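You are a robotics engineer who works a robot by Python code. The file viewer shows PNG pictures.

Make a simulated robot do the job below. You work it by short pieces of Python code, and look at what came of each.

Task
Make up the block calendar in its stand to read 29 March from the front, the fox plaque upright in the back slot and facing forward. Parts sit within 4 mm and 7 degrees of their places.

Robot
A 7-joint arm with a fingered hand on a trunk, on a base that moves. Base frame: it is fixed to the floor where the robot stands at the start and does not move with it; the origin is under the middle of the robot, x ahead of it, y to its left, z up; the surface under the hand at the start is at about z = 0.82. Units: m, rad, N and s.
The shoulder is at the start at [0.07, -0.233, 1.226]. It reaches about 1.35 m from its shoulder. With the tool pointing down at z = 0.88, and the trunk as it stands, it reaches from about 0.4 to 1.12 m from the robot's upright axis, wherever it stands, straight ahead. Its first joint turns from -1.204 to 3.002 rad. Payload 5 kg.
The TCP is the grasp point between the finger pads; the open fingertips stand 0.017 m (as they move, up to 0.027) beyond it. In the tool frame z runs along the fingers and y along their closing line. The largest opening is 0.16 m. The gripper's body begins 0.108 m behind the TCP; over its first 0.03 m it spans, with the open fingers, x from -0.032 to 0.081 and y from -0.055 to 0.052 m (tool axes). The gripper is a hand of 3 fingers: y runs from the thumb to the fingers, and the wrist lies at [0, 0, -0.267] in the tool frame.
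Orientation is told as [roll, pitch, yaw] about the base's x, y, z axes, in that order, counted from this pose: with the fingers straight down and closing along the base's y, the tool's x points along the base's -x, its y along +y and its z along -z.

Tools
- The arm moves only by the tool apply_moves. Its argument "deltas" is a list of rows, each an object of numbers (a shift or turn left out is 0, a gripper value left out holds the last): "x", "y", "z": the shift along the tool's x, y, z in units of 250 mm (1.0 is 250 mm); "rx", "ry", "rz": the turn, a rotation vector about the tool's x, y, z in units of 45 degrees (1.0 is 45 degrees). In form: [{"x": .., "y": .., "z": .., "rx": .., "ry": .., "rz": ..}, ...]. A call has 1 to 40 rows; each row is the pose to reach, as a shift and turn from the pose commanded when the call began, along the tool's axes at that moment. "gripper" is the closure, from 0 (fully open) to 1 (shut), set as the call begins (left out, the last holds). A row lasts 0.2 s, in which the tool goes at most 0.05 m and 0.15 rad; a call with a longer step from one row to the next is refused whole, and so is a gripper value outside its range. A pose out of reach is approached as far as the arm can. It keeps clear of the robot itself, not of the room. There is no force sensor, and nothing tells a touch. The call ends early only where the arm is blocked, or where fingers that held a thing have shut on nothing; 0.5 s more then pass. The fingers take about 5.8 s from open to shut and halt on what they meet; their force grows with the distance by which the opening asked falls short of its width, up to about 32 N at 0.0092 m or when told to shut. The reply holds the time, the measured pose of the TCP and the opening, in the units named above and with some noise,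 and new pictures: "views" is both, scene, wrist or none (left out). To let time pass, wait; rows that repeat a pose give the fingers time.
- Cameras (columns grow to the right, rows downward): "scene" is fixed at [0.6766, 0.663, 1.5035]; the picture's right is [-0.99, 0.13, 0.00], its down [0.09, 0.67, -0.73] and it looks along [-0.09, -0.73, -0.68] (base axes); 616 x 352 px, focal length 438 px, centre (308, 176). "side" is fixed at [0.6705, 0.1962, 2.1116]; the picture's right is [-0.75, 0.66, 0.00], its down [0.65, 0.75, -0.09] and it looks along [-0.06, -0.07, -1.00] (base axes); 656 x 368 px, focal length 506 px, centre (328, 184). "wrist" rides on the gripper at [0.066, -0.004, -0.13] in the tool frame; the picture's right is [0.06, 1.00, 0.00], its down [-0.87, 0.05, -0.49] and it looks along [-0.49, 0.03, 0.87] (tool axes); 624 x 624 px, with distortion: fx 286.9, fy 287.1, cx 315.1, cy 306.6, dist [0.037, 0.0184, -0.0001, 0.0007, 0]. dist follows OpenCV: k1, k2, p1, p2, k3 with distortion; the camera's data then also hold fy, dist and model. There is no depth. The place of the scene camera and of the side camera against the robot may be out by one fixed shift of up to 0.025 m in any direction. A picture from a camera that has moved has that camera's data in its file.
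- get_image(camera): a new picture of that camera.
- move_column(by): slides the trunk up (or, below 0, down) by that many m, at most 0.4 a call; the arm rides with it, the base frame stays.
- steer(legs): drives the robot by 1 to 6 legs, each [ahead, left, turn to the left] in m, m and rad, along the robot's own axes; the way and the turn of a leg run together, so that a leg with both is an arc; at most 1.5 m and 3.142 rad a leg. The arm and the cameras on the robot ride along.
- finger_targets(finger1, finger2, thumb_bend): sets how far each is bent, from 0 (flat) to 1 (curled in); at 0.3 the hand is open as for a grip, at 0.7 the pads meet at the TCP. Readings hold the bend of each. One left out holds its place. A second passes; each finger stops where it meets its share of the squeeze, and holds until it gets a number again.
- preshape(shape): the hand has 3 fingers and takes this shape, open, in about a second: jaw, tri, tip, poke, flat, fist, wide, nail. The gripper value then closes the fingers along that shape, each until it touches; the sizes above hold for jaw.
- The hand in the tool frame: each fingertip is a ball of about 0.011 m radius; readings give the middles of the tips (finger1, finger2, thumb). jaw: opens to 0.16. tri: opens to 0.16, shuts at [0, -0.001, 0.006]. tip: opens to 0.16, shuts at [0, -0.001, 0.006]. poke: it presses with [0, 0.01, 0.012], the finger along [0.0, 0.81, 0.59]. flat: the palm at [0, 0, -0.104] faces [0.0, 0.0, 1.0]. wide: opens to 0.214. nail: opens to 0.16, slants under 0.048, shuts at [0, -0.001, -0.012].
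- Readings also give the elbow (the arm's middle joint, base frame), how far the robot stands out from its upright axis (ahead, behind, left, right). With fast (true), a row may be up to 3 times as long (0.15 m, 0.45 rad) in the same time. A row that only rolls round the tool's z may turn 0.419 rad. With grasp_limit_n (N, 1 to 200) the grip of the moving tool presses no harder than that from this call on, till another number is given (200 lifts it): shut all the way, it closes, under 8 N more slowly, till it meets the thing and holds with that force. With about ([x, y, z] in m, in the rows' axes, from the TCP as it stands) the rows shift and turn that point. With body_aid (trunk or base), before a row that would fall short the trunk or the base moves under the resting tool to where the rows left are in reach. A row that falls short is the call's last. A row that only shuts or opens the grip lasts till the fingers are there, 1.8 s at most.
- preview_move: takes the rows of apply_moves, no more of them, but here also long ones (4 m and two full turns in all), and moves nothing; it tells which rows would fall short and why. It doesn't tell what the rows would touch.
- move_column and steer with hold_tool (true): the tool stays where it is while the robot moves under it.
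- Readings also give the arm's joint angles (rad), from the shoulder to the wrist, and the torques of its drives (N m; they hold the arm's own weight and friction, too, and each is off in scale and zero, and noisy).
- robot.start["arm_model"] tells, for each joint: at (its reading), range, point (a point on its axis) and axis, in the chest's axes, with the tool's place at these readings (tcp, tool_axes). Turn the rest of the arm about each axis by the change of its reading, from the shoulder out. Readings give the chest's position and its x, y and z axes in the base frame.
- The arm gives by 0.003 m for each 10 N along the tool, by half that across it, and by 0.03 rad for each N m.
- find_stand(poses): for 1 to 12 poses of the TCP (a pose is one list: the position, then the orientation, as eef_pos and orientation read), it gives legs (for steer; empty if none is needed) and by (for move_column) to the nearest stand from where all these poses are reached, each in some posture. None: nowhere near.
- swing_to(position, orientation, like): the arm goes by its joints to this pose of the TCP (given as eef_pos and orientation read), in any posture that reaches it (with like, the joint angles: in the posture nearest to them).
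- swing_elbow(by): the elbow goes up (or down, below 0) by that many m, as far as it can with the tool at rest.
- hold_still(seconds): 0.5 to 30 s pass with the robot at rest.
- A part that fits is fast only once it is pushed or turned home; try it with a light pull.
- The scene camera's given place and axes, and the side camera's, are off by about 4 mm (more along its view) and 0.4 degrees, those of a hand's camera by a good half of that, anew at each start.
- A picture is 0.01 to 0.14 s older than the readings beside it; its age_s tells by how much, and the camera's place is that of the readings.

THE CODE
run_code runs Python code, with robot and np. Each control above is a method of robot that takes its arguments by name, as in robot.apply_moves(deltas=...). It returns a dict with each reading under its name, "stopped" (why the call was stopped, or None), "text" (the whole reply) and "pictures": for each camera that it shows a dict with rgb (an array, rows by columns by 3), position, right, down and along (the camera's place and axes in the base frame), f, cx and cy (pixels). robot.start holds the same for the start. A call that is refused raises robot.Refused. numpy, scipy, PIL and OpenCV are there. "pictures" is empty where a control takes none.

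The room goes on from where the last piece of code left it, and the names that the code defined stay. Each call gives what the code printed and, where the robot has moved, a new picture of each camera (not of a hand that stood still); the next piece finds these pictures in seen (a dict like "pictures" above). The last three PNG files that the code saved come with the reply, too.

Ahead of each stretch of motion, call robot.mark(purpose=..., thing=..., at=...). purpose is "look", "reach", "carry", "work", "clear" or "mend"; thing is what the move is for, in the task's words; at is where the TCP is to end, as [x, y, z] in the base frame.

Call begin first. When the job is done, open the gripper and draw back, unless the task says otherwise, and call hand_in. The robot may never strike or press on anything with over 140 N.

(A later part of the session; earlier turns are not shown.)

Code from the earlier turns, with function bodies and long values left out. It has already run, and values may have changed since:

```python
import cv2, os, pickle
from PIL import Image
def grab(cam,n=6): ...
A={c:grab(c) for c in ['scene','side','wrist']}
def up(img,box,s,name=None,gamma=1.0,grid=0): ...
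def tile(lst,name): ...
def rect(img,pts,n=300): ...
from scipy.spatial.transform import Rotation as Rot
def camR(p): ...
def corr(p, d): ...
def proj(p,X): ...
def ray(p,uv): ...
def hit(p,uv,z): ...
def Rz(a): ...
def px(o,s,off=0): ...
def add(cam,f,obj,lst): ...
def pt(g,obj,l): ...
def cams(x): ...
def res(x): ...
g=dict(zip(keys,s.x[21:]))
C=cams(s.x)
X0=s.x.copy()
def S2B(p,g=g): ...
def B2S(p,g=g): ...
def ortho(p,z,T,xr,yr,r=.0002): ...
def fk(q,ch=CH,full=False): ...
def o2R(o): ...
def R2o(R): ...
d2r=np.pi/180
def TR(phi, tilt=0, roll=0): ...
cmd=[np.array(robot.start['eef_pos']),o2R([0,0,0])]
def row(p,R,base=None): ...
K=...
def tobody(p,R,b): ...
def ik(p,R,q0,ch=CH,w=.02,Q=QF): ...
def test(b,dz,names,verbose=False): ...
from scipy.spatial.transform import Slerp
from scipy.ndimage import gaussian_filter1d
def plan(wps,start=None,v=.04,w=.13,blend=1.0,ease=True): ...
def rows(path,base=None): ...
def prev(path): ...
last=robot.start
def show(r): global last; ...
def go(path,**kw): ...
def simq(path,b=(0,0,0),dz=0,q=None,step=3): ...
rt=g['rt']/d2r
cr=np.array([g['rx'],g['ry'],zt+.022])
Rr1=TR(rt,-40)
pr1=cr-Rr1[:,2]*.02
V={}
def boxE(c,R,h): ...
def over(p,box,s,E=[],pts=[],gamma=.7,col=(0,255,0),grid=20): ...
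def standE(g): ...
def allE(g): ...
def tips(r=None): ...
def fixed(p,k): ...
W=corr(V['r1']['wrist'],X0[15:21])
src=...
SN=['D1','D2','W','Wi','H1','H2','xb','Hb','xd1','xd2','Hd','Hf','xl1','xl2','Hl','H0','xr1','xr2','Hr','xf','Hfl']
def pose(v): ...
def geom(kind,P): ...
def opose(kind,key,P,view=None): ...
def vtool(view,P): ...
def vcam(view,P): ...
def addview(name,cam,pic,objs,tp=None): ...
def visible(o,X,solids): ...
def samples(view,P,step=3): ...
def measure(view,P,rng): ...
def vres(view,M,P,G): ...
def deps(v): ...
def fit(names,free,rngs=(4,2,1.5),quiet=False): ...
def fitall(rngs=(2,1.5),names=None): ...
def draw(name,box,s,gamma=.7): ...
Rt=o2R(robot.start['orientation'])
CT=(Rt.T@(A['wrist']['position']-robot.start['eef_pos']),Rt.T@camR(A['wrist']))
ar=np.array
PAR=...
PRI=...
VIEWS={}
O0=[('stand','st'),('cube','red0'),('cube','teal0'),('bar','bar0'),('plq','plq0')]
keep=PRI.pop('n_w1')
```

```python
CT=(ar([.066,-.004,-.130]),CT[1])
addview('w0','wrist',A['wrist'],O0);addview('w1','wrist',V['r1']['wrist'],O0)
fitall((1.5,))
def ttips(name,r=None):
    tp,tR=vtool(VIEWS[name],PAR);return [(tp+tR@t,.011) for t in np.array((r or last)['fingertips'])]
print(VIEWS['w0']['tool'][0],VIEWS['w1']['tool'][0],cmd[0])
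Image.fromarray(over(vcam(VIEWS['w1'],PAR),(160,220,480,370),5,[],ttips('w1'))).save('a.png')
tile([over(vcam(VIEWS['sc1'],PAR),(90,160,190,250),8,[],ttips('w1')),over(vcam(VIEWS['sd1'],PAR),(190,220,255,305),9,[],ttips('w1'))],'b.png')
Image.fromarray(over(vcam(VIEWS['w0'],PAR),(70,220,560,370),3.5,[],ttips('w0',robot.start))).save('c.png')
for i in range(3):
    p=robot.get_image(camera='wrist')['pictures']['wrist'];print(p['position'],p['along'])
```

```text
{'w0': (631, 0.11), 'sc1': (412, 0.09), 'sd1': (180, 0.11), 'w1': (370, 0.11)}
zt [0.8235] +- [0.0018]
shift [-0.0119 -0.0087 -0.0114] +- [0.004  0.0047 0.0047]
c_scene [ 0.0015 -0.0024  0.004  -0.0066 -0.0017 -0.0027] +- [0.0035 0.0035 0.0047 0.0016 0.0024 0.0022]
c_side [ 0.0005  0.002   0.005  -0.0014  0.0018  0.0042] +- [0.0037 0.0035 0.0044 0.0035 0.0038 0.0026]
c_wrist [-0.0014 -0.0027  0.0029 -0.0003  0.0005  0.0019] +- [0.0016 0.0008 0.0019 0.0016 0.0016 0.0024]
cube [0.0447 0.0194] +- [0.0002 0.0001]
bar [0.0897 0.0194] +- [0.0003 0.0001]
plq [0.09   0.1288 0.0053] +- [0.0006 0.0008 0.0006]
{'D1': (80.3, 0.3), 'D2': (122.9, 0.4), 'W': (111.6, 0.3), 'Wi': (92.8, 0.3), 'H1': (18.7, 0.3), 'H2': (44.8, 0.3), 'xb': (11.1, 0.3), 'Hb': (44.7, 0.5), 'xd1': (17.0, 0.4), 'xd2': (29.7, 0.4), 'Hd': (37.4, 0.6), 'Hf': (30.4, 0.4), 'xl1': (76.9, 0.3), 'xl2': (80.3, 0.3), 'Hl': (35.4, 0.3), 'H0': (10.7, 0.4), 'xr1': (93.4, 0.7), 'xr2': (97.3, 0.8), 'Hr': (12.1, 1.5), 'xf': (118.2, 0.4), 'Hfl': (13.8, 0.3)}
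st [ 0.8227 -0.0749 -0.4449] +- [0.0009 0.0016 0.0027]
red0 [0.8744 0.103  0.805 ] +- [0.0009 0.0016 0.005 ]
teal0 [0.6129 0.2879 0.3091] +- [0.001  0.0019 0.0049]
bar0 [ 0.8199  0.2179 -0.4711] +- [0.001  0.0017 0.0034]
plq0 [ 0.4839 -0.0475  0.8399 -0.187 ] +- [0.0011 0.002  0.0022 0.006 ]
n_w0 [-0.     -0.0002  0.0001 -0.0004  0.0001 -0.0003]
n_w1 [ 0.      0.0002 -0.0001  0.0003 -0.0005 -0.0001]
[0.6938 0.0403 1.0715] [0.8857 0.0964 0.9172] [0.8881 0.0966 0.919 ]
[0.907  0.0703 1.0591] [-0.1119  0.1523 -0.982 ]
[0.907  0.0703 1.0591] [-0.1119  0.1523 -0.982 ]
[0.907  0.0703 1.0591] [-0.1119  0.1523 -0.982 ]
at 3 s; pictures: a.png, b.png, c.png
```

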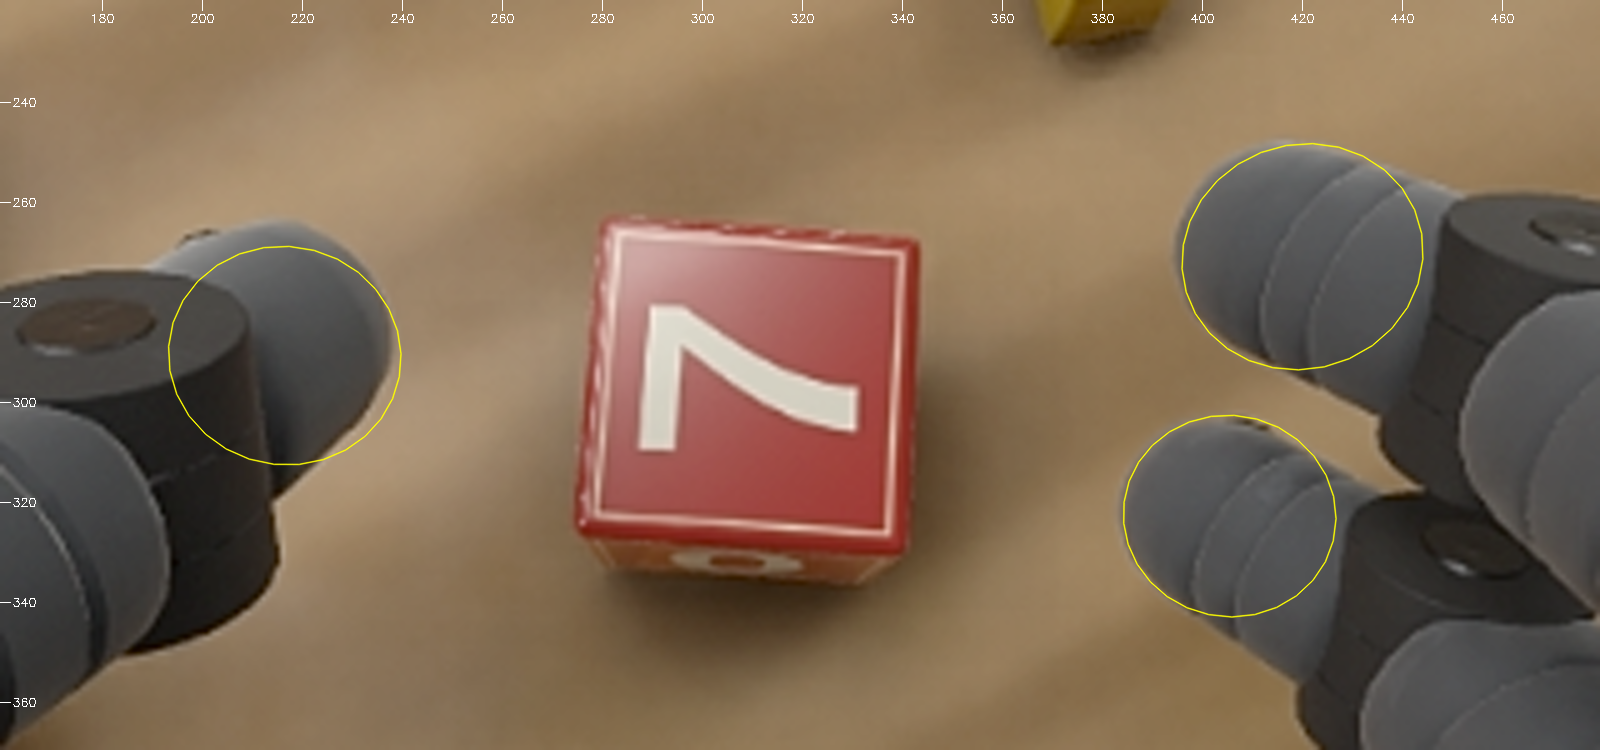

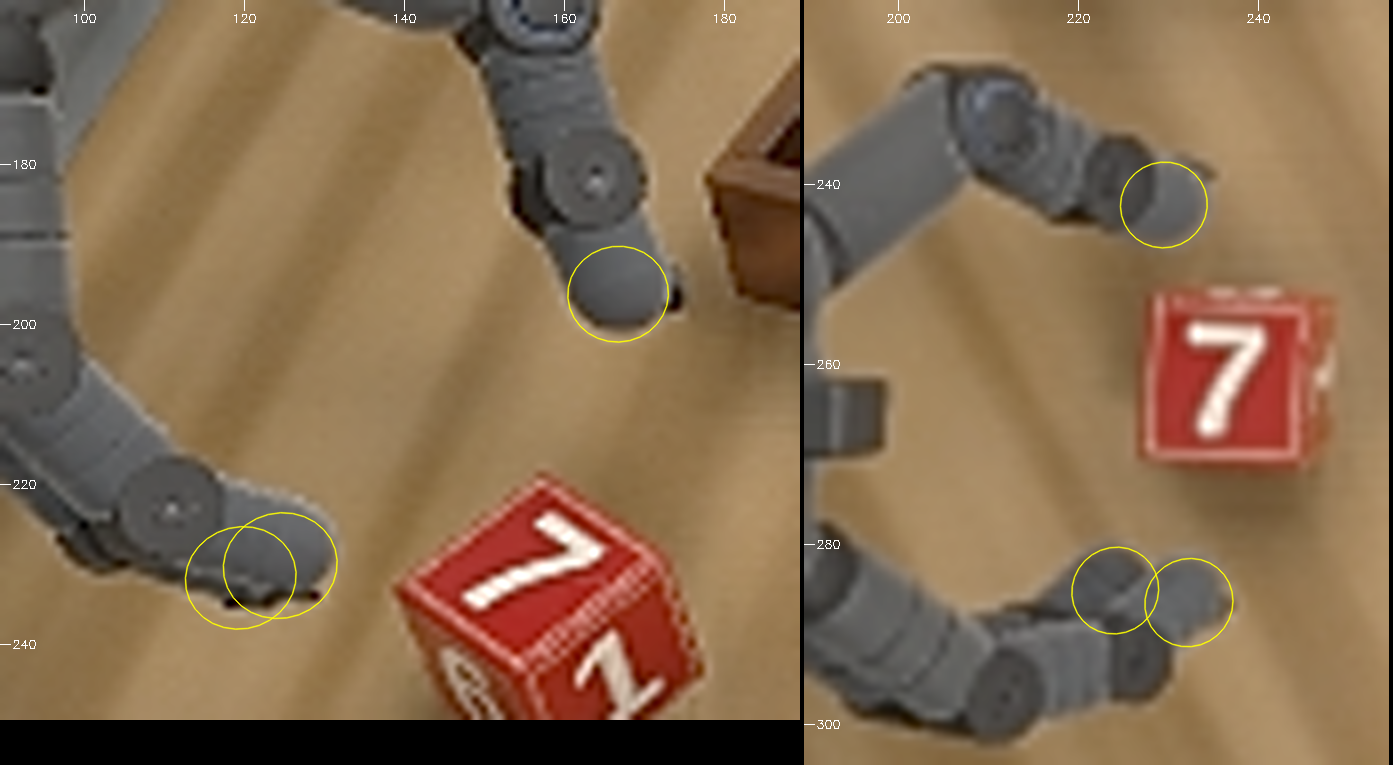

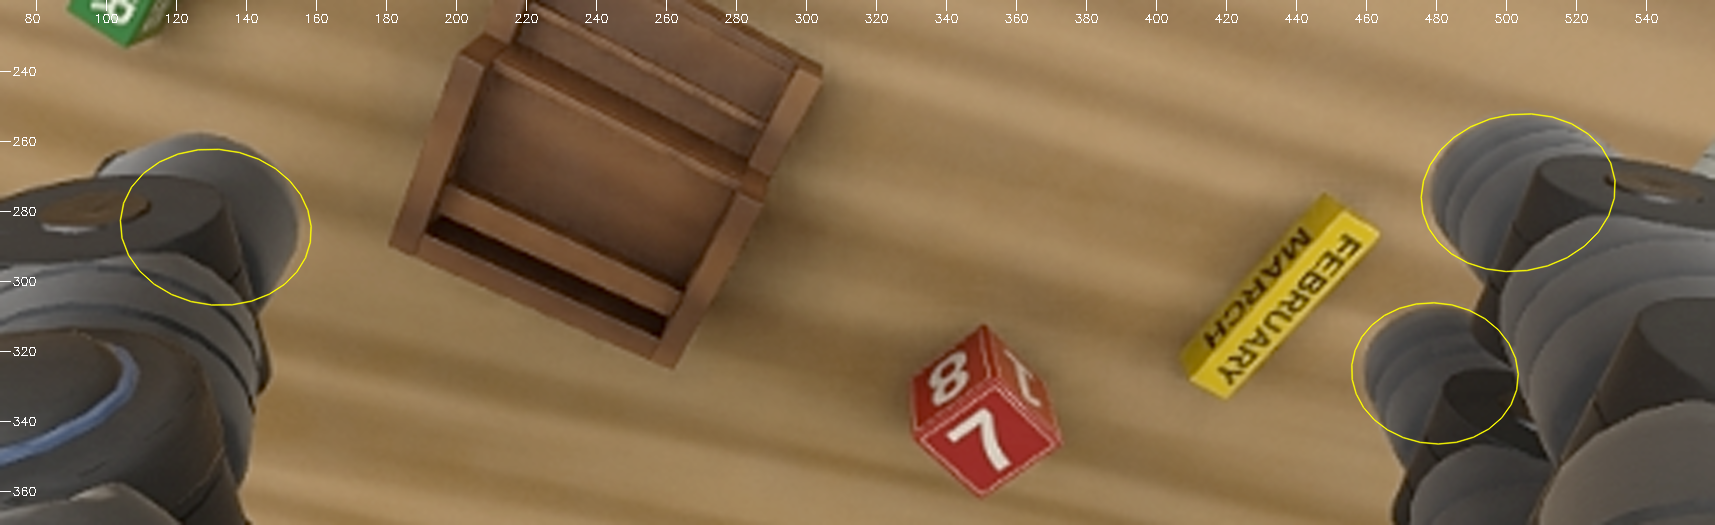

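```python
def sync(name):
    tp,tR=vtool(VIEWS[name],PAR);print('sync mm',((tp-cmd[0])*1e3).round(1),'deg',(Rot.from_matrix(tR@cmd[1].T).as_rotvec()/d2r).round(2));cmd[0],cmd[1]=tp.copy(),tR.copy()
sync('w1')
zt=PAR['zt'][0]
cr,Rc=opose('cube','red0',PAR)
Rr1=TR(PAR['red0'][2]/d2r,-40)
pr1=cr+Rc@ar([0,-.005,.0055])-Rr1@ar([0,-.0005,.0055])
r=go(plan([(pr1,Rr1,.025)]),gripper=.62)
addview('w2','wrist',grab('wrist',3),O0)
fit(['w2'],['n_w2'],(3,2))
tp,tR=vtool(VIEWS['w2'],PAR);print([((t-cr)@Rc*1e3).round(1) for t,_ in ttips('w2')])
```

```text
sync mm [-2.4  0.  -1.9] deg [ 0.29 -0.07  0.2 ]
t 4.3 stopped None pos [0.8818 0.0987 0.8569] err mm [0.9 1.3 1.3] deg [-0.05  0.2  -0.21] w 0.0608
 q [1.682, 0.056, -2.114, 0.855, -1.161, 1.121, 1.66] tau [63.69, 2.97, 13.01, -9.82, 0.25, 1.36, -0.01] 
 tips [[0.0155, 0.0419, 0.0062], [-0.016, 0.0409, 0.0061], [-0.0001, -0.0417, 0.0051]] [0.55, 0.55, 0.55] chest [0.0077, -0.0034, 1.2262]
{'w2': (341, 0.17)}
n_w2 [-0.001   0.0005  0.0012  0.0004  0.0002  0.0006]
[array([42.8,  7.4, 16.2]), array([ 41.7, -16.8,  -4. ]), array([-40.8,  -5.2,   7.3])]
at 4 s; pictures: scene, wrist, side
```

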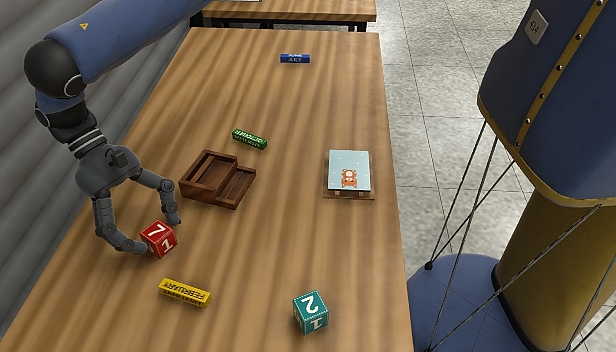

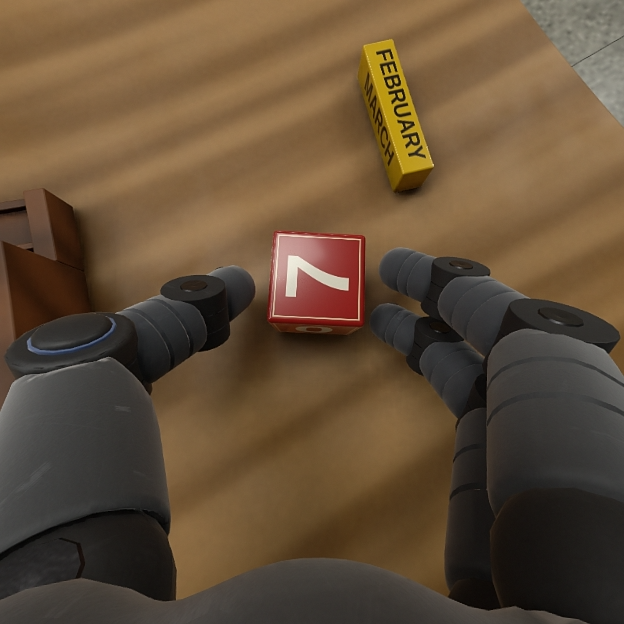

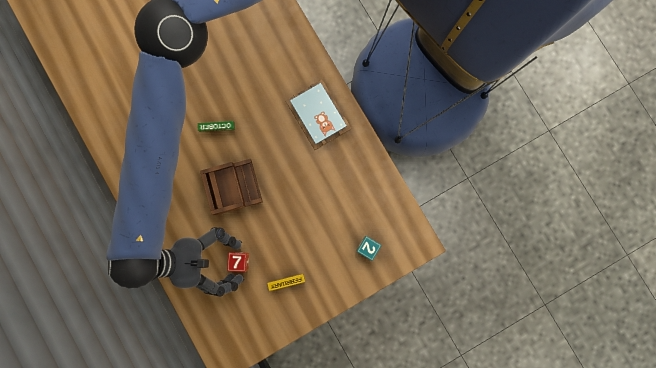

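```python
src=src.replace('[.0003]*3+[.001]*3','[.0007]*3+[.0015]*3');exec(src)
for k in PRI:
    if k.startswith('n_'): PRI[k]=(np.zeros(6),ar([.0007]*3+[.0015]*3))
r=go([tuple(cmd)],gripper=1,grasp_limit_n=12)
print(r['text'])
def inhand(key,kind,old,view):
    p,R=opose(kind,old,PAR);tp,tR=vtool(VIEWS[view],PAR)
    PAR[key]=np.r_[tR.T@(p-tp),Rot.from_matrix(tR.T@R).as_rotvec()]
def swap(O,old,new): return [(k,new if key==old else key) for k,key in O]
inhand('h_red1','cube','red0','w2');print(PAR['h_red1'])
O1=swap(O0,'red0','h_red1')
addview('w3','wrist',grab('wrist',3),O1);fit(['w3'],['n_w3','h_red1'],(4,2,1.5))
Image.fromarray(draw('w3',(200,190,440,370),5)).save('a.png')
```

```text
t 5.7 stopped None pos [0.8819 0.0987 0.8569] err mm [1.  1.3 1.3] deg [-0.1   0.09 -0.24] w 0.0404
 q [1.682, 0.056, -2.112, 0.857, -1.161, 1.121, 1.662] tau [63.81, 3.04, 13.24, -10.19, 0.09, 1.28, -0.07] 
 tips [[0.015, 0.0312, 0.0065], [-0.015, 0.0313, 0.0058], [0.0001, -0.0313, 0.0055]] [0.6, 0.6, 0.6] chest [0.0077, -0.0034, 1.2261]
time_s: 5.7
eef_pos: [0.8819, 0.0987, 0.8569]
orientation: [-0.003, 0.698, -0.772]
grip_width: 0.0404
shape: jaw
bend: [0.6, 0.6, 0.6]
fingertips: [[0.015, 0.0312, 0.0065], [-0.015, 0.0313, 0.0058], [0.0001, -0.0313, 0.0055]]
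joint angles: [1.682, 0.056, -2.112, 0.857, -1.161, 1.121, 1.662]
joint torques: [63.81, 3.04, 13.24, -10.19, 0.09, 1.28, -0.07]
elbow: [0.6327, -0.2354, 1.2704]
joints allow a turn about the tool's z of: [1.571, -5.585]
trunk travel left (down, up): [-0.616, 0.324]
robot x, y, heading: [-0.0011, 0.0001, -0.001]
stands out: [1.073, 0.28, 0.28, 0.337]
chest position: [0.0077, -0.0034, 1.2261]
chest axes: [[1.0, 0.0, -0.0059], [0.0, 1.0, 0.0018], [0.0059, -0.0018, 1.0]]
[-0.0007 -0.0008  0.0139  1.8178  1.8133  0.6588]
{'w3': (343, 0.17)}
n_w3 [-0.0008  0.0007  0.0009  0.0001  0.0017  0.0014]
h_red1 [-0.0006 -0.0016  0.014   1.823   1.8203  0.6729] +- [0.0002 0.0004 0.0005 0.0098 0.0133 0.0238]
at 6 s; pictures: scene, wrist, side, a.png
```

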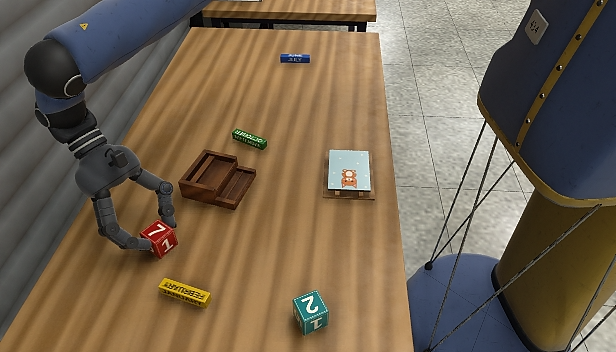

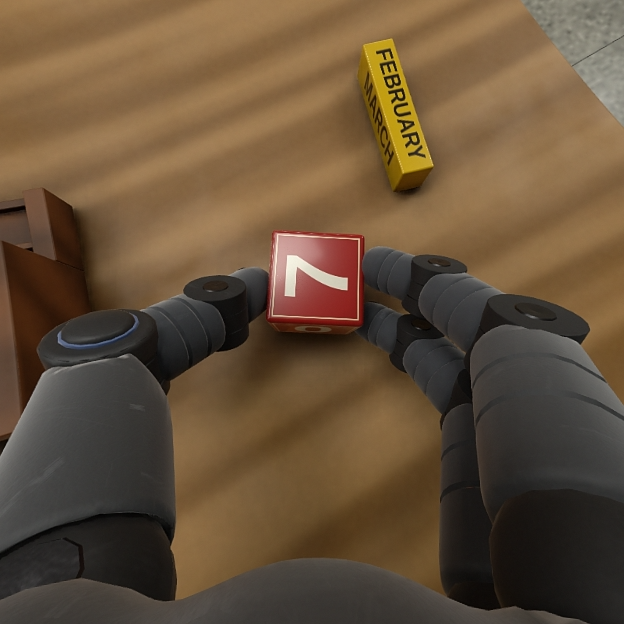

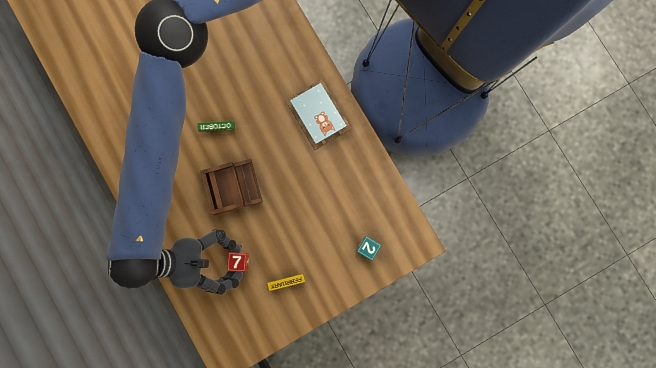

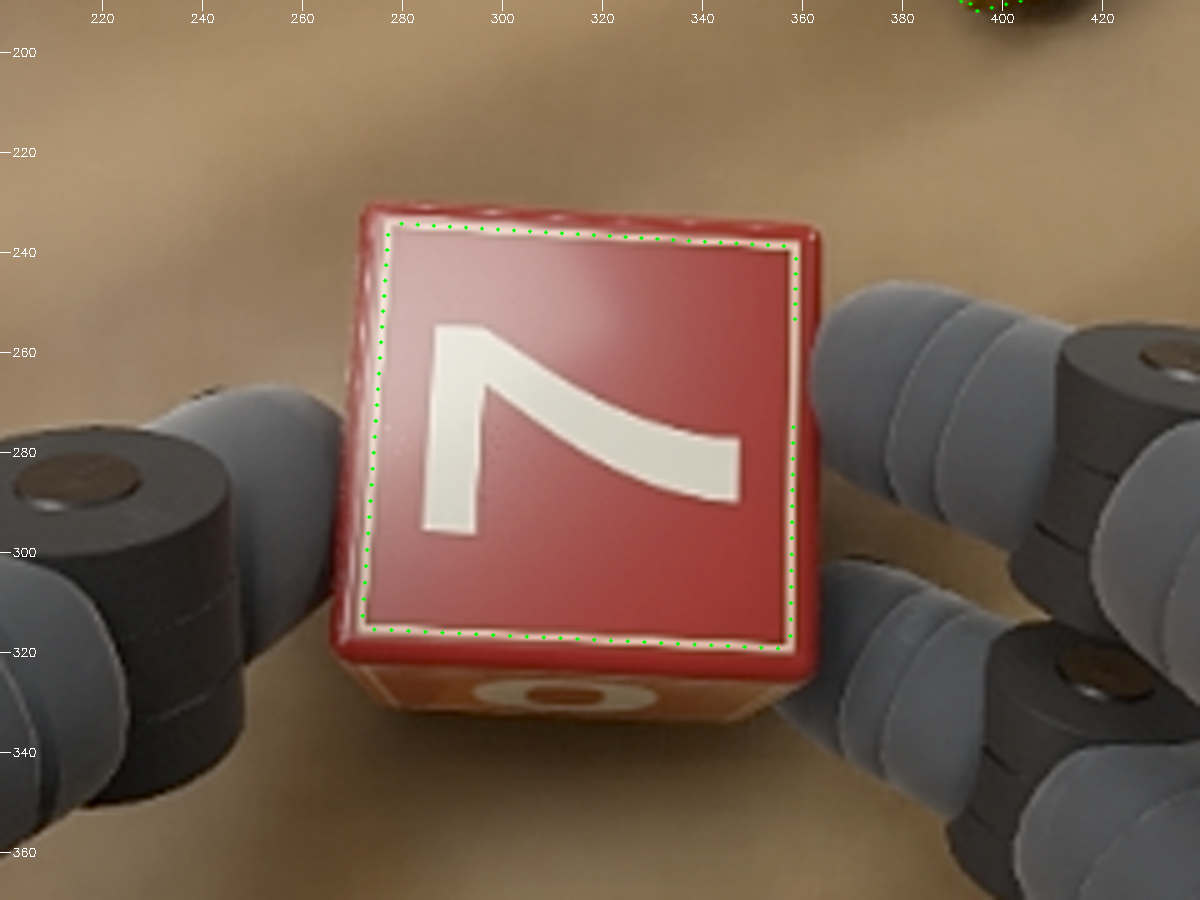

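```python
sync('w3')
def toolfor(key,p,R):
    hp,hR=pose(PAR[key]);tR=R@hR.T;return p-tR@hp,tR
def Rx(a): return Rot.from_euler('x',a).as_matrix()
def Ry(a): return Rot.from_euler('y',a).as_matrix()
Rc1=Rz(240*d2r)@Rx(-np.pi/2); c1=ar([.70,.145,zt+.0223])
p2,R2=toolfor('h_red1',c1,Rc1)
print(p2,Rot.from_matrix(R2@TR(240,50).T).as_rotvec()/d2r)
p1,R1=cmd[0].copy(),cmd[1].copy()
path=plan([(p1+[-.01,0,.04],R1,.025),((p1+p2)/2+[0,0,.075],Rz(.1)@R1@Rz(-np.pi/2)),(p2+[0,0,.05],R2@Rz(.2)),(p2+[0,0,.015],R2,.02)],w=.14)
prev(path);simq(path,step=5)
```

```text
sync mm [0.4 0.5 1.1] deg [-0.13  0.2  -0.03]
[0.7089 0.1382 0.8543] [-0.2209  0.2238  0.6036]
27 rows; every row is in reach
fingertips at the last pose, as now bent (base frame): [[0.699, 0.109, 0.855], [0.682, 0.118, 0.878], [0.722, 0.168, 0.866]]
0 [ 1.72  0.07 -2.19  0.91 -1.01  1.18  1.79] 0.0 wall 0.987 zmin 1.031
5 [ 1.77  0.12 -2.13  1.05 -1.01  1.14  1.32] 0.0 wall 0.959 zmin 1.068
10 [ 1.8   0.15 -2.09  1.15 -1.02  1.1   0.68] 0.0 wall 0.93 zmin 1.083
15 [ 1.79  0.18 -2.04  1.24 -1.01  1.06  0.05] 0.0 wall 0.901 zmin 1.082
20 [ 1.76  0.19 -2.03  1.29 -0.99  1.11 -0.62] 0.0 wall 0.881 zmin 1.056
25 [ 1.72  0.16 -2.06  1.29 -1.    1.14 -1.3 ] 0.0 wall 0.863 zmin 1.015
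26 [ 1.71  0.16 -2.06  1.28 -1.    1.13 -1.37] 0.0 wall 0.863 zmin 1.005
at 6 s; pictures: scene, wrist, side
```

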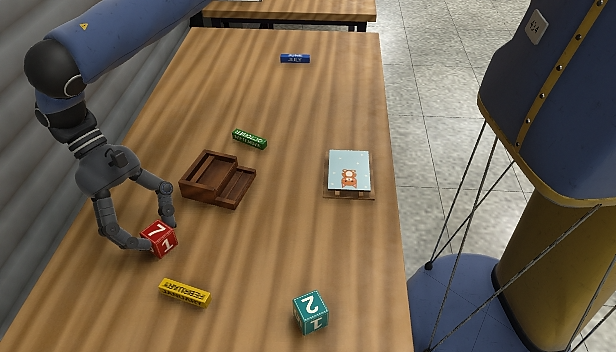

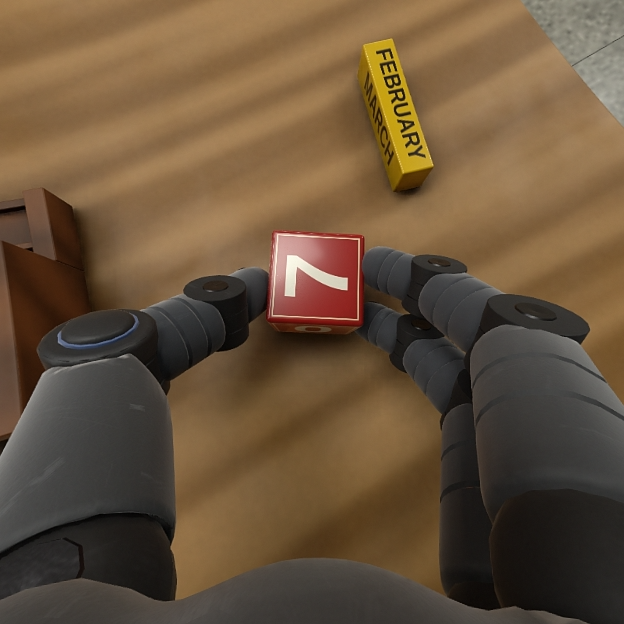

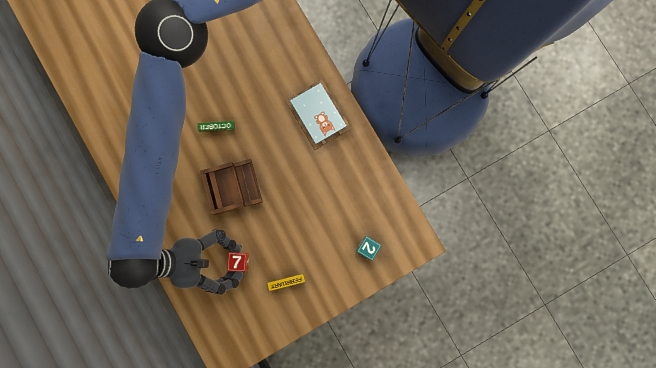

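```python
robot.mark(purpose='carry',thing='red number cube (first quarter turn)',at=p2.tolist())
r=go(path)
addview('w4','wrist',grab('wrist',3),O1);fit(['w4'],['n_w4','h_red1'],(4,2,1.5))
Image.fromarray(draw('w4',(0,100,624,500),2.5)).save('a.png')
```

```text
t 7.6 stopped stopped in row 9: the held thing left the tool; the commanded pose is now the measured one pos [0.8332 0.1081 0.9129] err mm [124.3 -30.1  43.6] deg [ -84.26   53.32 -103.72] w 0.0238
 q [1.806, 0.138, -2.14, 1.131, -0.934, 1.122, 1.133] tau [61.35, 2.56, 15.18, -11.52, 0.23, 1.31, 0.21] 
 tips [[0.0151, 0.0238, 0.006], [-0.0154, 0.023, 0.0071], [0.0002, -0.0211, 0.0047]] [0.64, 0.64, 0.64] chest [0.0072, -0.0035, 1.2262]
time_s: 7.6
eef_pos: [0.8332, 0.1081, 0.9129]
orientation: [0.54, 0.485, 0.195]
grip_width: 0.0238
shape: jaw
bend: [0.64, 0.64, 0.64]
fingertips: [[0.0151, 0.0238, 0.006], [-0.0154, 0.023, 0.0071], [0.0002, -0.0211, 0.0047]]
joint angles: [1.806, 0.138, -2.14, 1.131, -0.934, 1.122, 1.133]
joint torques: [61.35, 2.56, 15.18, -11.52, 0.23, 1.31, 0.21]
elbow: [0.6187, -0.2777, 1.338]
joints allow a turn about the tool's z of: [2.269, -4.712]
trunk travel left (down, up): [-0.616, 0.324]
robot x, y, heading: [-0.0011, 0.0001, -0.001]
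stands out: [1.03, 0.28, 0.28, 0.383]
chest position: [0.0072, -0.0035, 1.2262]
chest axes: [[1.0, -0.0001, -0.0056], [0.0001, 1.0, 0.0018], [0.0056, -0.0018, 1.0]]
stopped in row 9: the held thing left the tool; the commanded pose is now the measured one
{'w4': (317, 0.2)}
n_w4 [-0.0008  0.0008  0.0013  0.0005 -0.0003 -0.0007]
h_red1 [-0.0005 -0.0004  0.0138  1.823   1.8203  0.6729] +- [0.0496 0.0096 0.0495 0.05   0.05   0.05  ]
at 8 s; pictures: scene, wrist, side, a.png
```

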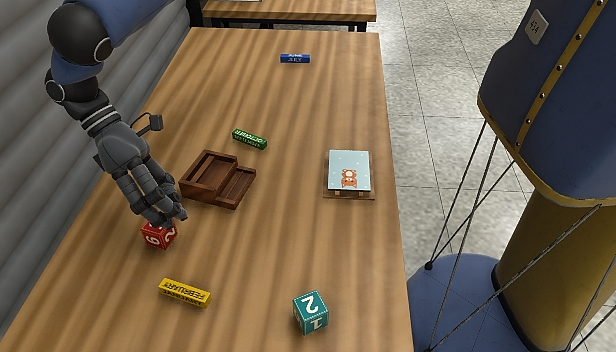

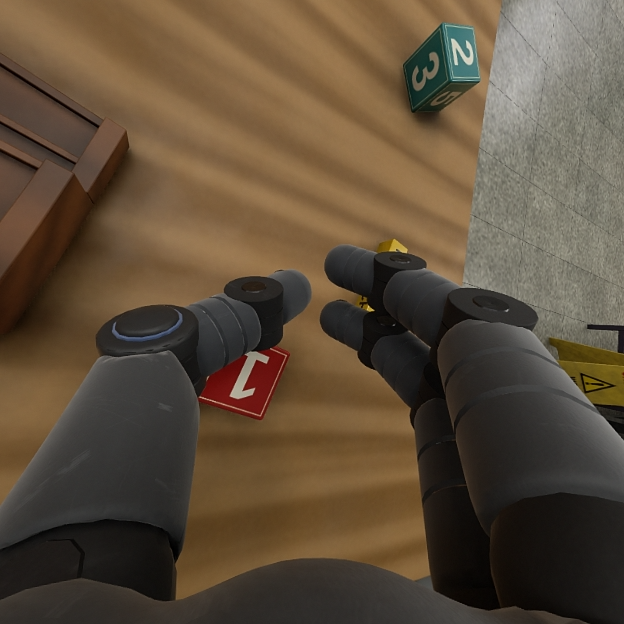

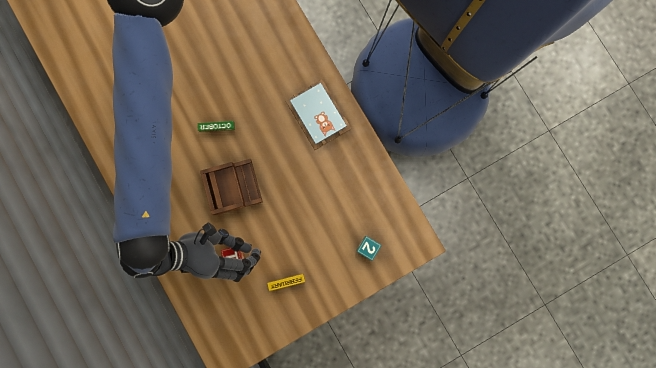

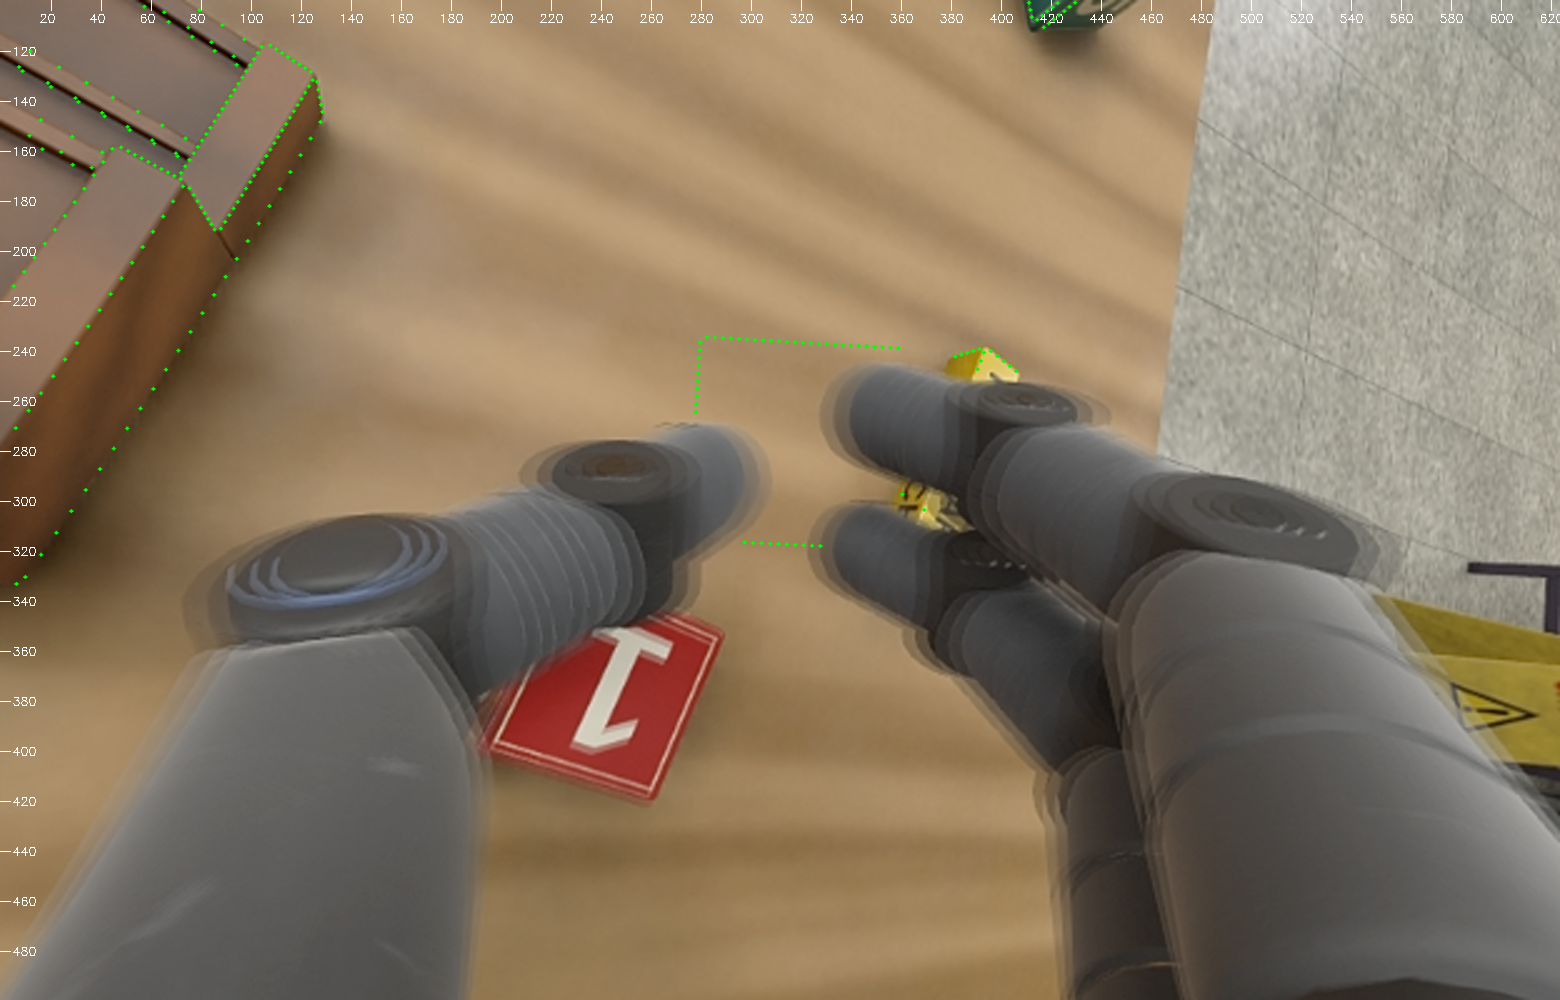

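```python
cmd[0],cmd[1]=np.array(last['eef_pos']),o2R(last['orientation'])
V['d']={c:grab(c,4) for c in ['wrist','scene','side']}
O2=swap(O0,'red0','red1')
addview('w4','wrist',V['d']['wrist'],O2)
cw=vcam(VIEWS['w4'],PAR);f=px((0,100),2.5)
pts=ar([hit(cw,f(*p),zt+.044) for p in [(725,633),(652,802),(483,748)]]);print(pts)
c=(pts[0]+pts[2])/2;n=pts[1]-pts[2];print(c,np.arctan2(n[1],n[0])/d2r,'sign',hit(cw,(560,345),0),hit(cw,(600,400),.3))
PAR['red1']=ar([c[0],c[1],np.arctan2(n[1],n[0])])
addview('sc2','scene',V['d']['scene'],O2)
fit(['w4','sc2'],['red1','n_w4'],(3,2))
del VIEWS['w3']
Image.fromarray(draw('w4',(0,40,150,240),7)).save('a.png')
tile([draw('sc2',(130,205,190,262),12),up(V['d']['side']['rgb'],(210,235,265,280),14)],'b.png')
Image.fromarray(draw('w1',(0,220,150,330),9)).save('c.png')
```

```text
[[0.8663 0.1117 0.8675]
 [0.9048 0.0918 0.8675]
 [0.8853 0.0548 0.8675]]
[0.8758 0.0832 0.8675] 62.22520130333085 sign [1.1522 2.6497 0.    ] [1.4063 2.306  0.3   ]
{'w4': (363, 0.17), 'sc2': (415, 0.1)}
red1 [0.8755 0.0845 1.0964] +- [0.0001 0.0001 0.0058]
n_w4 [-0.0007  0.0009  0.0017 -0.0006 -0.0009 -0.0003]
at 8 s; pictures: a.png, b.png, c.png
```

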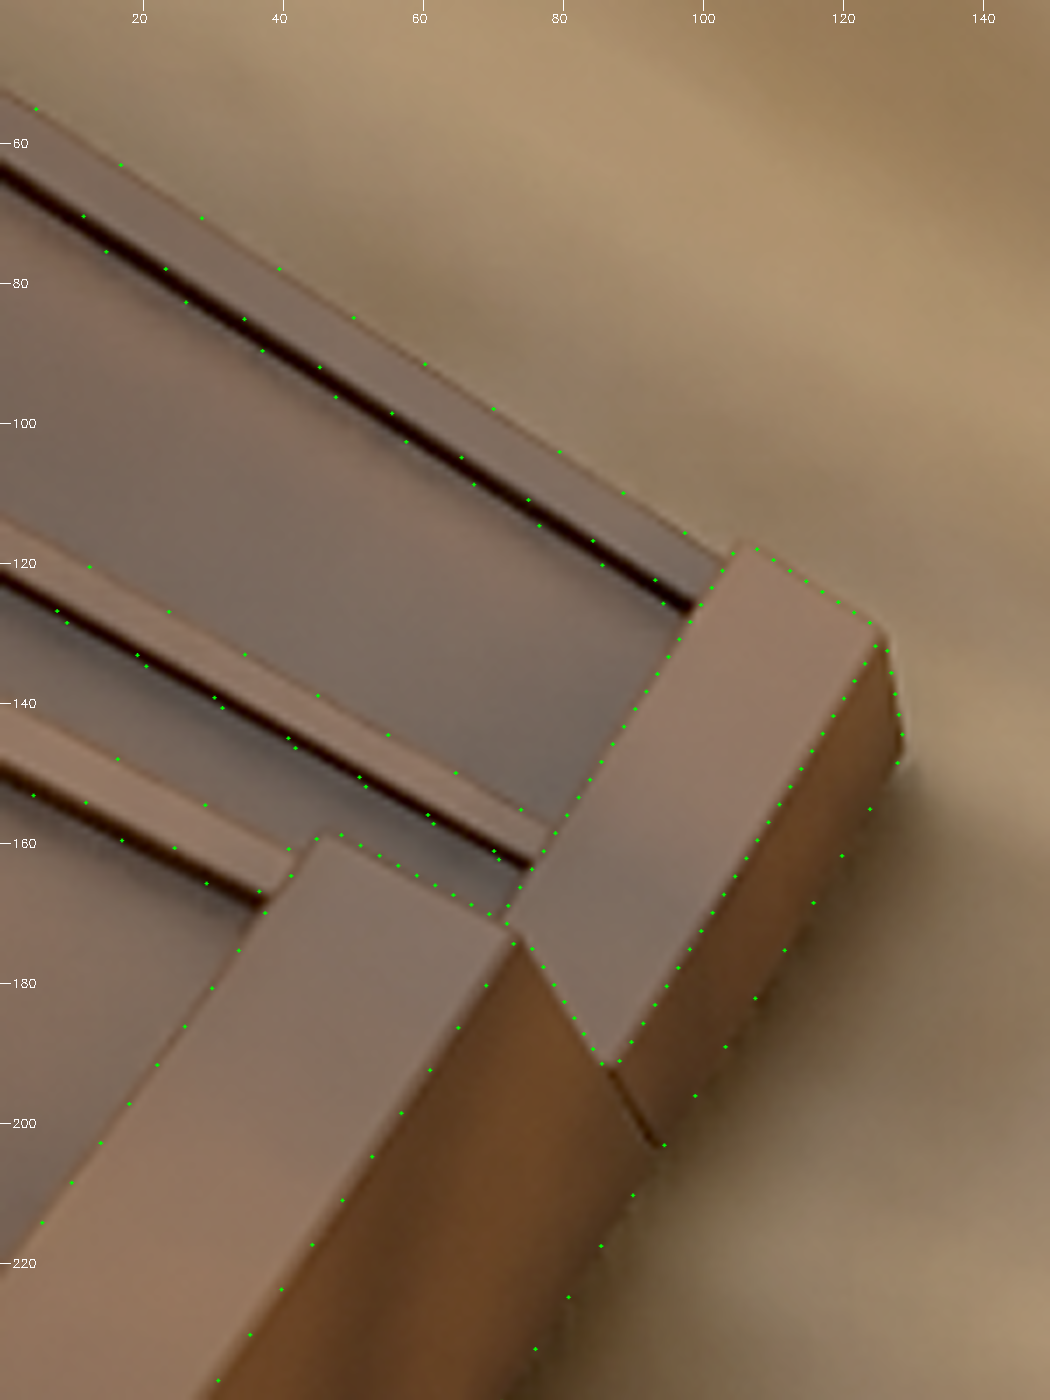

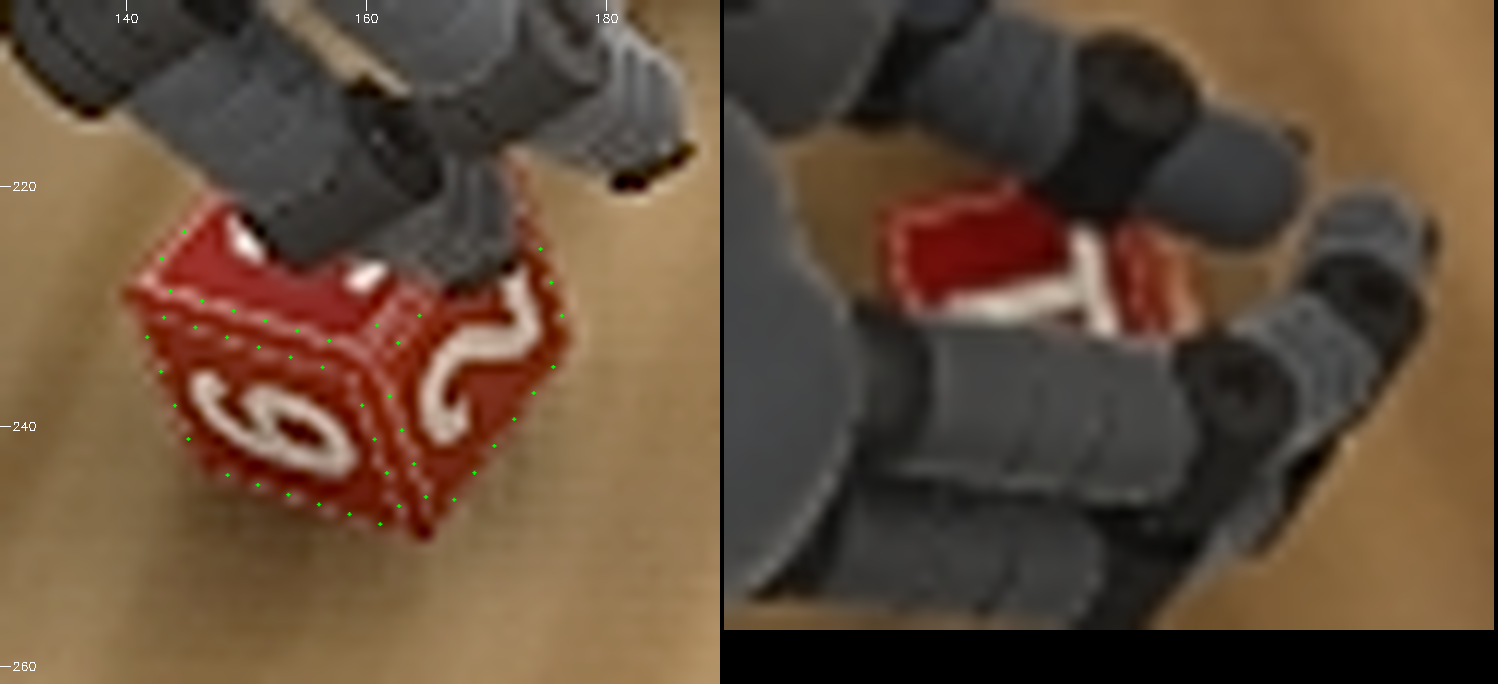

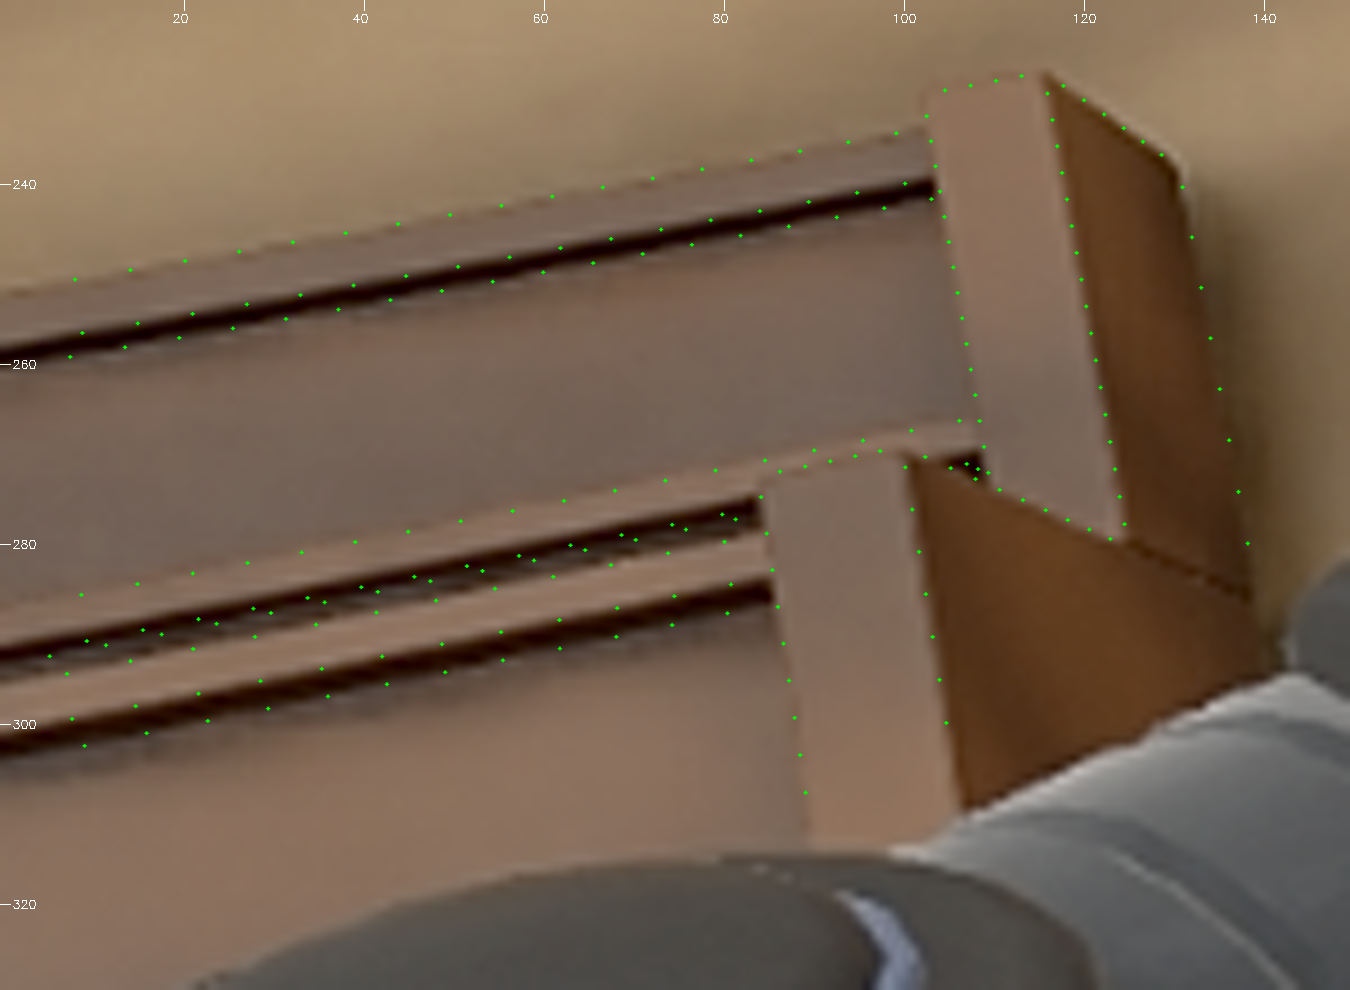

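```python
src=src.replace('if near<1.6','if near<2.8');exec(src)
addview('sd2','side',V['d']['side'],O2)
PAR['stand'][SN.index('Hr')]=.0128;PAR['stand'][SN.index('Hfl')]=.0128;PAR['stand'][SN.index('Hl')]=.034
PRI['stand']=(PAR['stand'].copy(),np.full(21,.002))
fitall((2,1.5))
zt=PAR['zt'][0]
def S2B(p): 
    o,R=opose('stand',STK,PAR);return o+np.asarray(p)@R.T
def B2S(p):
    o,R=opose('stand',STK,PAR);return (np.asarray(p)-o)@R
STK='st';st=PAR['st'][2]/d2r
K['red pick']=([.868,.088,zt+.03],TR(62.8,45),2)
K['red putL']=(S2B([-.052,-.016,.06]),TR(180+st,-45),0.5)
K['red putL35']=(S2B([-.052,-.016,.06]),TR(180+st,-35),0.5)
names=['teal pick-','teal put','red pick','red putL','red putL35','plq pick-','plq put']
for b in [(0,0,0),(0,.25,0),(0,.35,0),(.08,.38,0),(.08,.45,0)]:
  for dz in [0,.1]:
    m,j=test(b,dz,names);print(b,dz,m.round(2),j.round(2))
```

```text
{'w0': (530, 0.12), 'sc1': (310, 0.09), 'sd1': (148, 0.09), 'w1': (315, 0.1), 'w2': (347, 0.13), 'w4': (350, 0.12), 'sc2': (300, 0.1), 'sd2': (135, 0.08)}
zt [0.8217] +- [0.0012]
shift [-0.0121 -0.0056 -0.0104] +- [0.0039 0.0044 0.0047]
c_scene [ 0.0015 -0.0017  0.0044 -0.0059 -0.0027 -0.0026] +- [0.0035 0.0034 0.0047 0.0012 0.0021 0.0019]
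c_side [ 0.0004  0.0018  0.0029 -0.0006  0.0002  0.0037] +- [0.0036 0.0035 0.0045 0.0033 0.0038 0.0023]
c_wrist [ 0.     -0.0024  0.003  -0.0005 -0.0003  0.0013] +- [0.0009 0.0009 0.0015 0.0011 0.0013 0.0021]
cube [0.0449 0.0195] +- [0.0002 0.0001]
bar [0.0901 0.0194] +- [0.0003 0.0001]
plq [0.0915 0.131  0.005 ] +- [0.003 0.003 0.001]
{'D1': (80.5, 0.3), 'D2': (123.5, 0.4), 'W': (112.0, 0.4), 'Wi': (93.3, 0.3), 'H1': (19.0, 0.2), 'H2': (44.8, 0.2), 'xb': (11.1, 0.3), 'Hb': (44.8, 0.5), 'xd1': (17.1, 0.4), 'xd2': (29.9, 0.4), 'Hd': (37.8, 0.6), 'Hf': (30.5, 0.4), 'xl1': (77.2, 0.3), 'xl2': (80.4, 0.3), 'Hl': (35.7, 0.5), 'H0': (10.6, 0.3), 'xr1': (94.3, 0.4), 'xr2': (97.1, 0.4), 'Hr': (13.3, 0.4), 'xf': (118.7, 0.4), 'Hfl': (13.8, 0.2)}
st [ 0.8239 -0.0749 -0.4452] +- [0.0009 0.0012 0.0024]
red0 [0.8759 0.1038 0.8057] +- [0.0009 0.001  0.0036]
teal0 [0.6132 0.2893 0.3088] +- [0.001  0.0013 0.0037]
bar0 [ 0.821   0.2192 -0.4707] +- [0.0009 0.0011 0.0025]
plq0 [ 0.4845 -0.0469  0.838  -0.1867] +- [0.002  0.0021 0.0016 0.0057]
n_w0 [-0.0001 -0.0008 -0.0001 -0.0005 -0.0001 -0.0006]
n_w1 [ 0.0005  0.0001 -0.0008  0.0004 -0.0003 -0.0004]
n_w2 [-0.0005  0.0004  0.0004  0.0004 -0.0006  0.0004]
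n_w4 [ 0.0002  0.0003  0.0004 -0.0006 -0.     -0.0001]
red1 [0.8769 0.0853 1.0991] +- [0.0009 0.0011 0.0067]
(0, 0, 0) 0 [-1.07  0.22  0.18 -0.22  0.02  0.16 -0.99] [-3.24 -0.76  2.23 -0.06  0.03 -2.58 -0.34]
(0, 0, 0) 0.1 [-1.12  0.19  0.16 -0.2   0.05  0.23 -0.18] [-3.24 -0.74  2.2  -0.03  0.05 -2.65 -2.44]
(0, 0.25, 0) 0 [-0.    0.21  0.22 -0.21 -0.    0.05  0.1 ] [-3.12 -1.15  2.06 -0.14 -0.12 -3.07 -1.94]
(0, 0.25, 0) 0.1 [-0.    0.21  0.22 -0.09  0.03  0.13  0.06] [-3.1  -1.2   2.01 -0.13 -0.08 -3.14 -1.74]
(0, 0.35, 0) 0 [ 0.13  0.22  0.23 -0.31 -0.    0.09  0.19] [-3.07 -1.48  1.86 -0.22 -0.24 -3.34 -1.58]
(0, 0.35, 0) 0.1 [ 0.11  0.29  0.25 -0.12  0.02  0.17  0.13] [-3.05 -1.63  1.76 -0.21 -0.2  -3.41 -1.42]
(0.08, 0.38, 0) 0 [ 0.13  0.18  0.2  -0.28 -0.   -0.15  0.09] [-2.88 -1.41  2.01 -0.1  -0.13 -3.4  -1.57]
(0.08, 0.38, 0) 0.1 [ 0.11  0.25  0.21 -0.06  0.02  0.05  0.01] [-2.85 -1.58  1.94 -0.09 -0.09 -3.45 -1.41]
(0.08, 0.45, 0) 0 [ 0.15  0.24  0.21 -0.43 -0.   -0.01  0.13] [-2.88 -1.76  1.78 -0.2  -0.24 -3.58 -1.25]
(0.08, 0.45, 0) 0.1 [ 0.08  0.33  0.26 -0.13  0.01  0.12  0.05] [-2.84 -2.02  1.63 -0.18 -0.2  -3.67 -1.16]
at 8 s; pictures: none, as the robot has not moved
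```

```python
sync('w4')
cb,Rb=opose('bar','bar0',PAR)
Rbp=TR(PAR['bar0'][2]/d2r+180+7.8)
pbp=ar([cb[0],cb[1],zt+.0135])-Rbp@ar([-.0075,-.0003,.0058])
robot.mark(purpose='reach',thing='yellow month bar (March)',at=pbp.tolist())
path=plan([(cmd[0]+[0,.03,.015],Slerp([0,1],Rot.from_matrix([cmd[1],Rbp]))(.3).as_matrix()),(pbp+[0,0,.04],Rbp)],w=.1)
r=robot.preview_move(deltas=rows(path));print(len(path),r['text'])
assert 'every row' in r['text']
r=go(path,gripper=.30)
```

```text
sync mm [ 0.4  0.2 -0.8] deg [ 0.02  0.18 -0.11]
15 every row is in reach
fingertips at the last pose, as now bent (base frame): [[0.801, 0.202, 0.877], [0.811, 0.23, 0.877], [0.831, 0.207, 0.878]]
t 12.6 stopped None pos [0.8189 0.212  0.8816] err mm [ 0.6 -0.3  0.6] deg [-0.13 -0.2   0.05] w 0.1096
 q [1.976, -0.145, -2.217, 1.332, -0.962, 0.539, 0.279] tau [55.04, 11.01, 12.6, -12.38, -0.06, 0.04, -0.01] 
 tips [[0.0149, 0.0653, 0.007], [-0.0151, 0.0663, 0.0071], [-0.0001, -0.0675, 0.005]] [0.42, 0.42, 0.43] chest [0.0067, -0.0009, 1.2252]
at 13 s; pictures: scene, wrist, side
```

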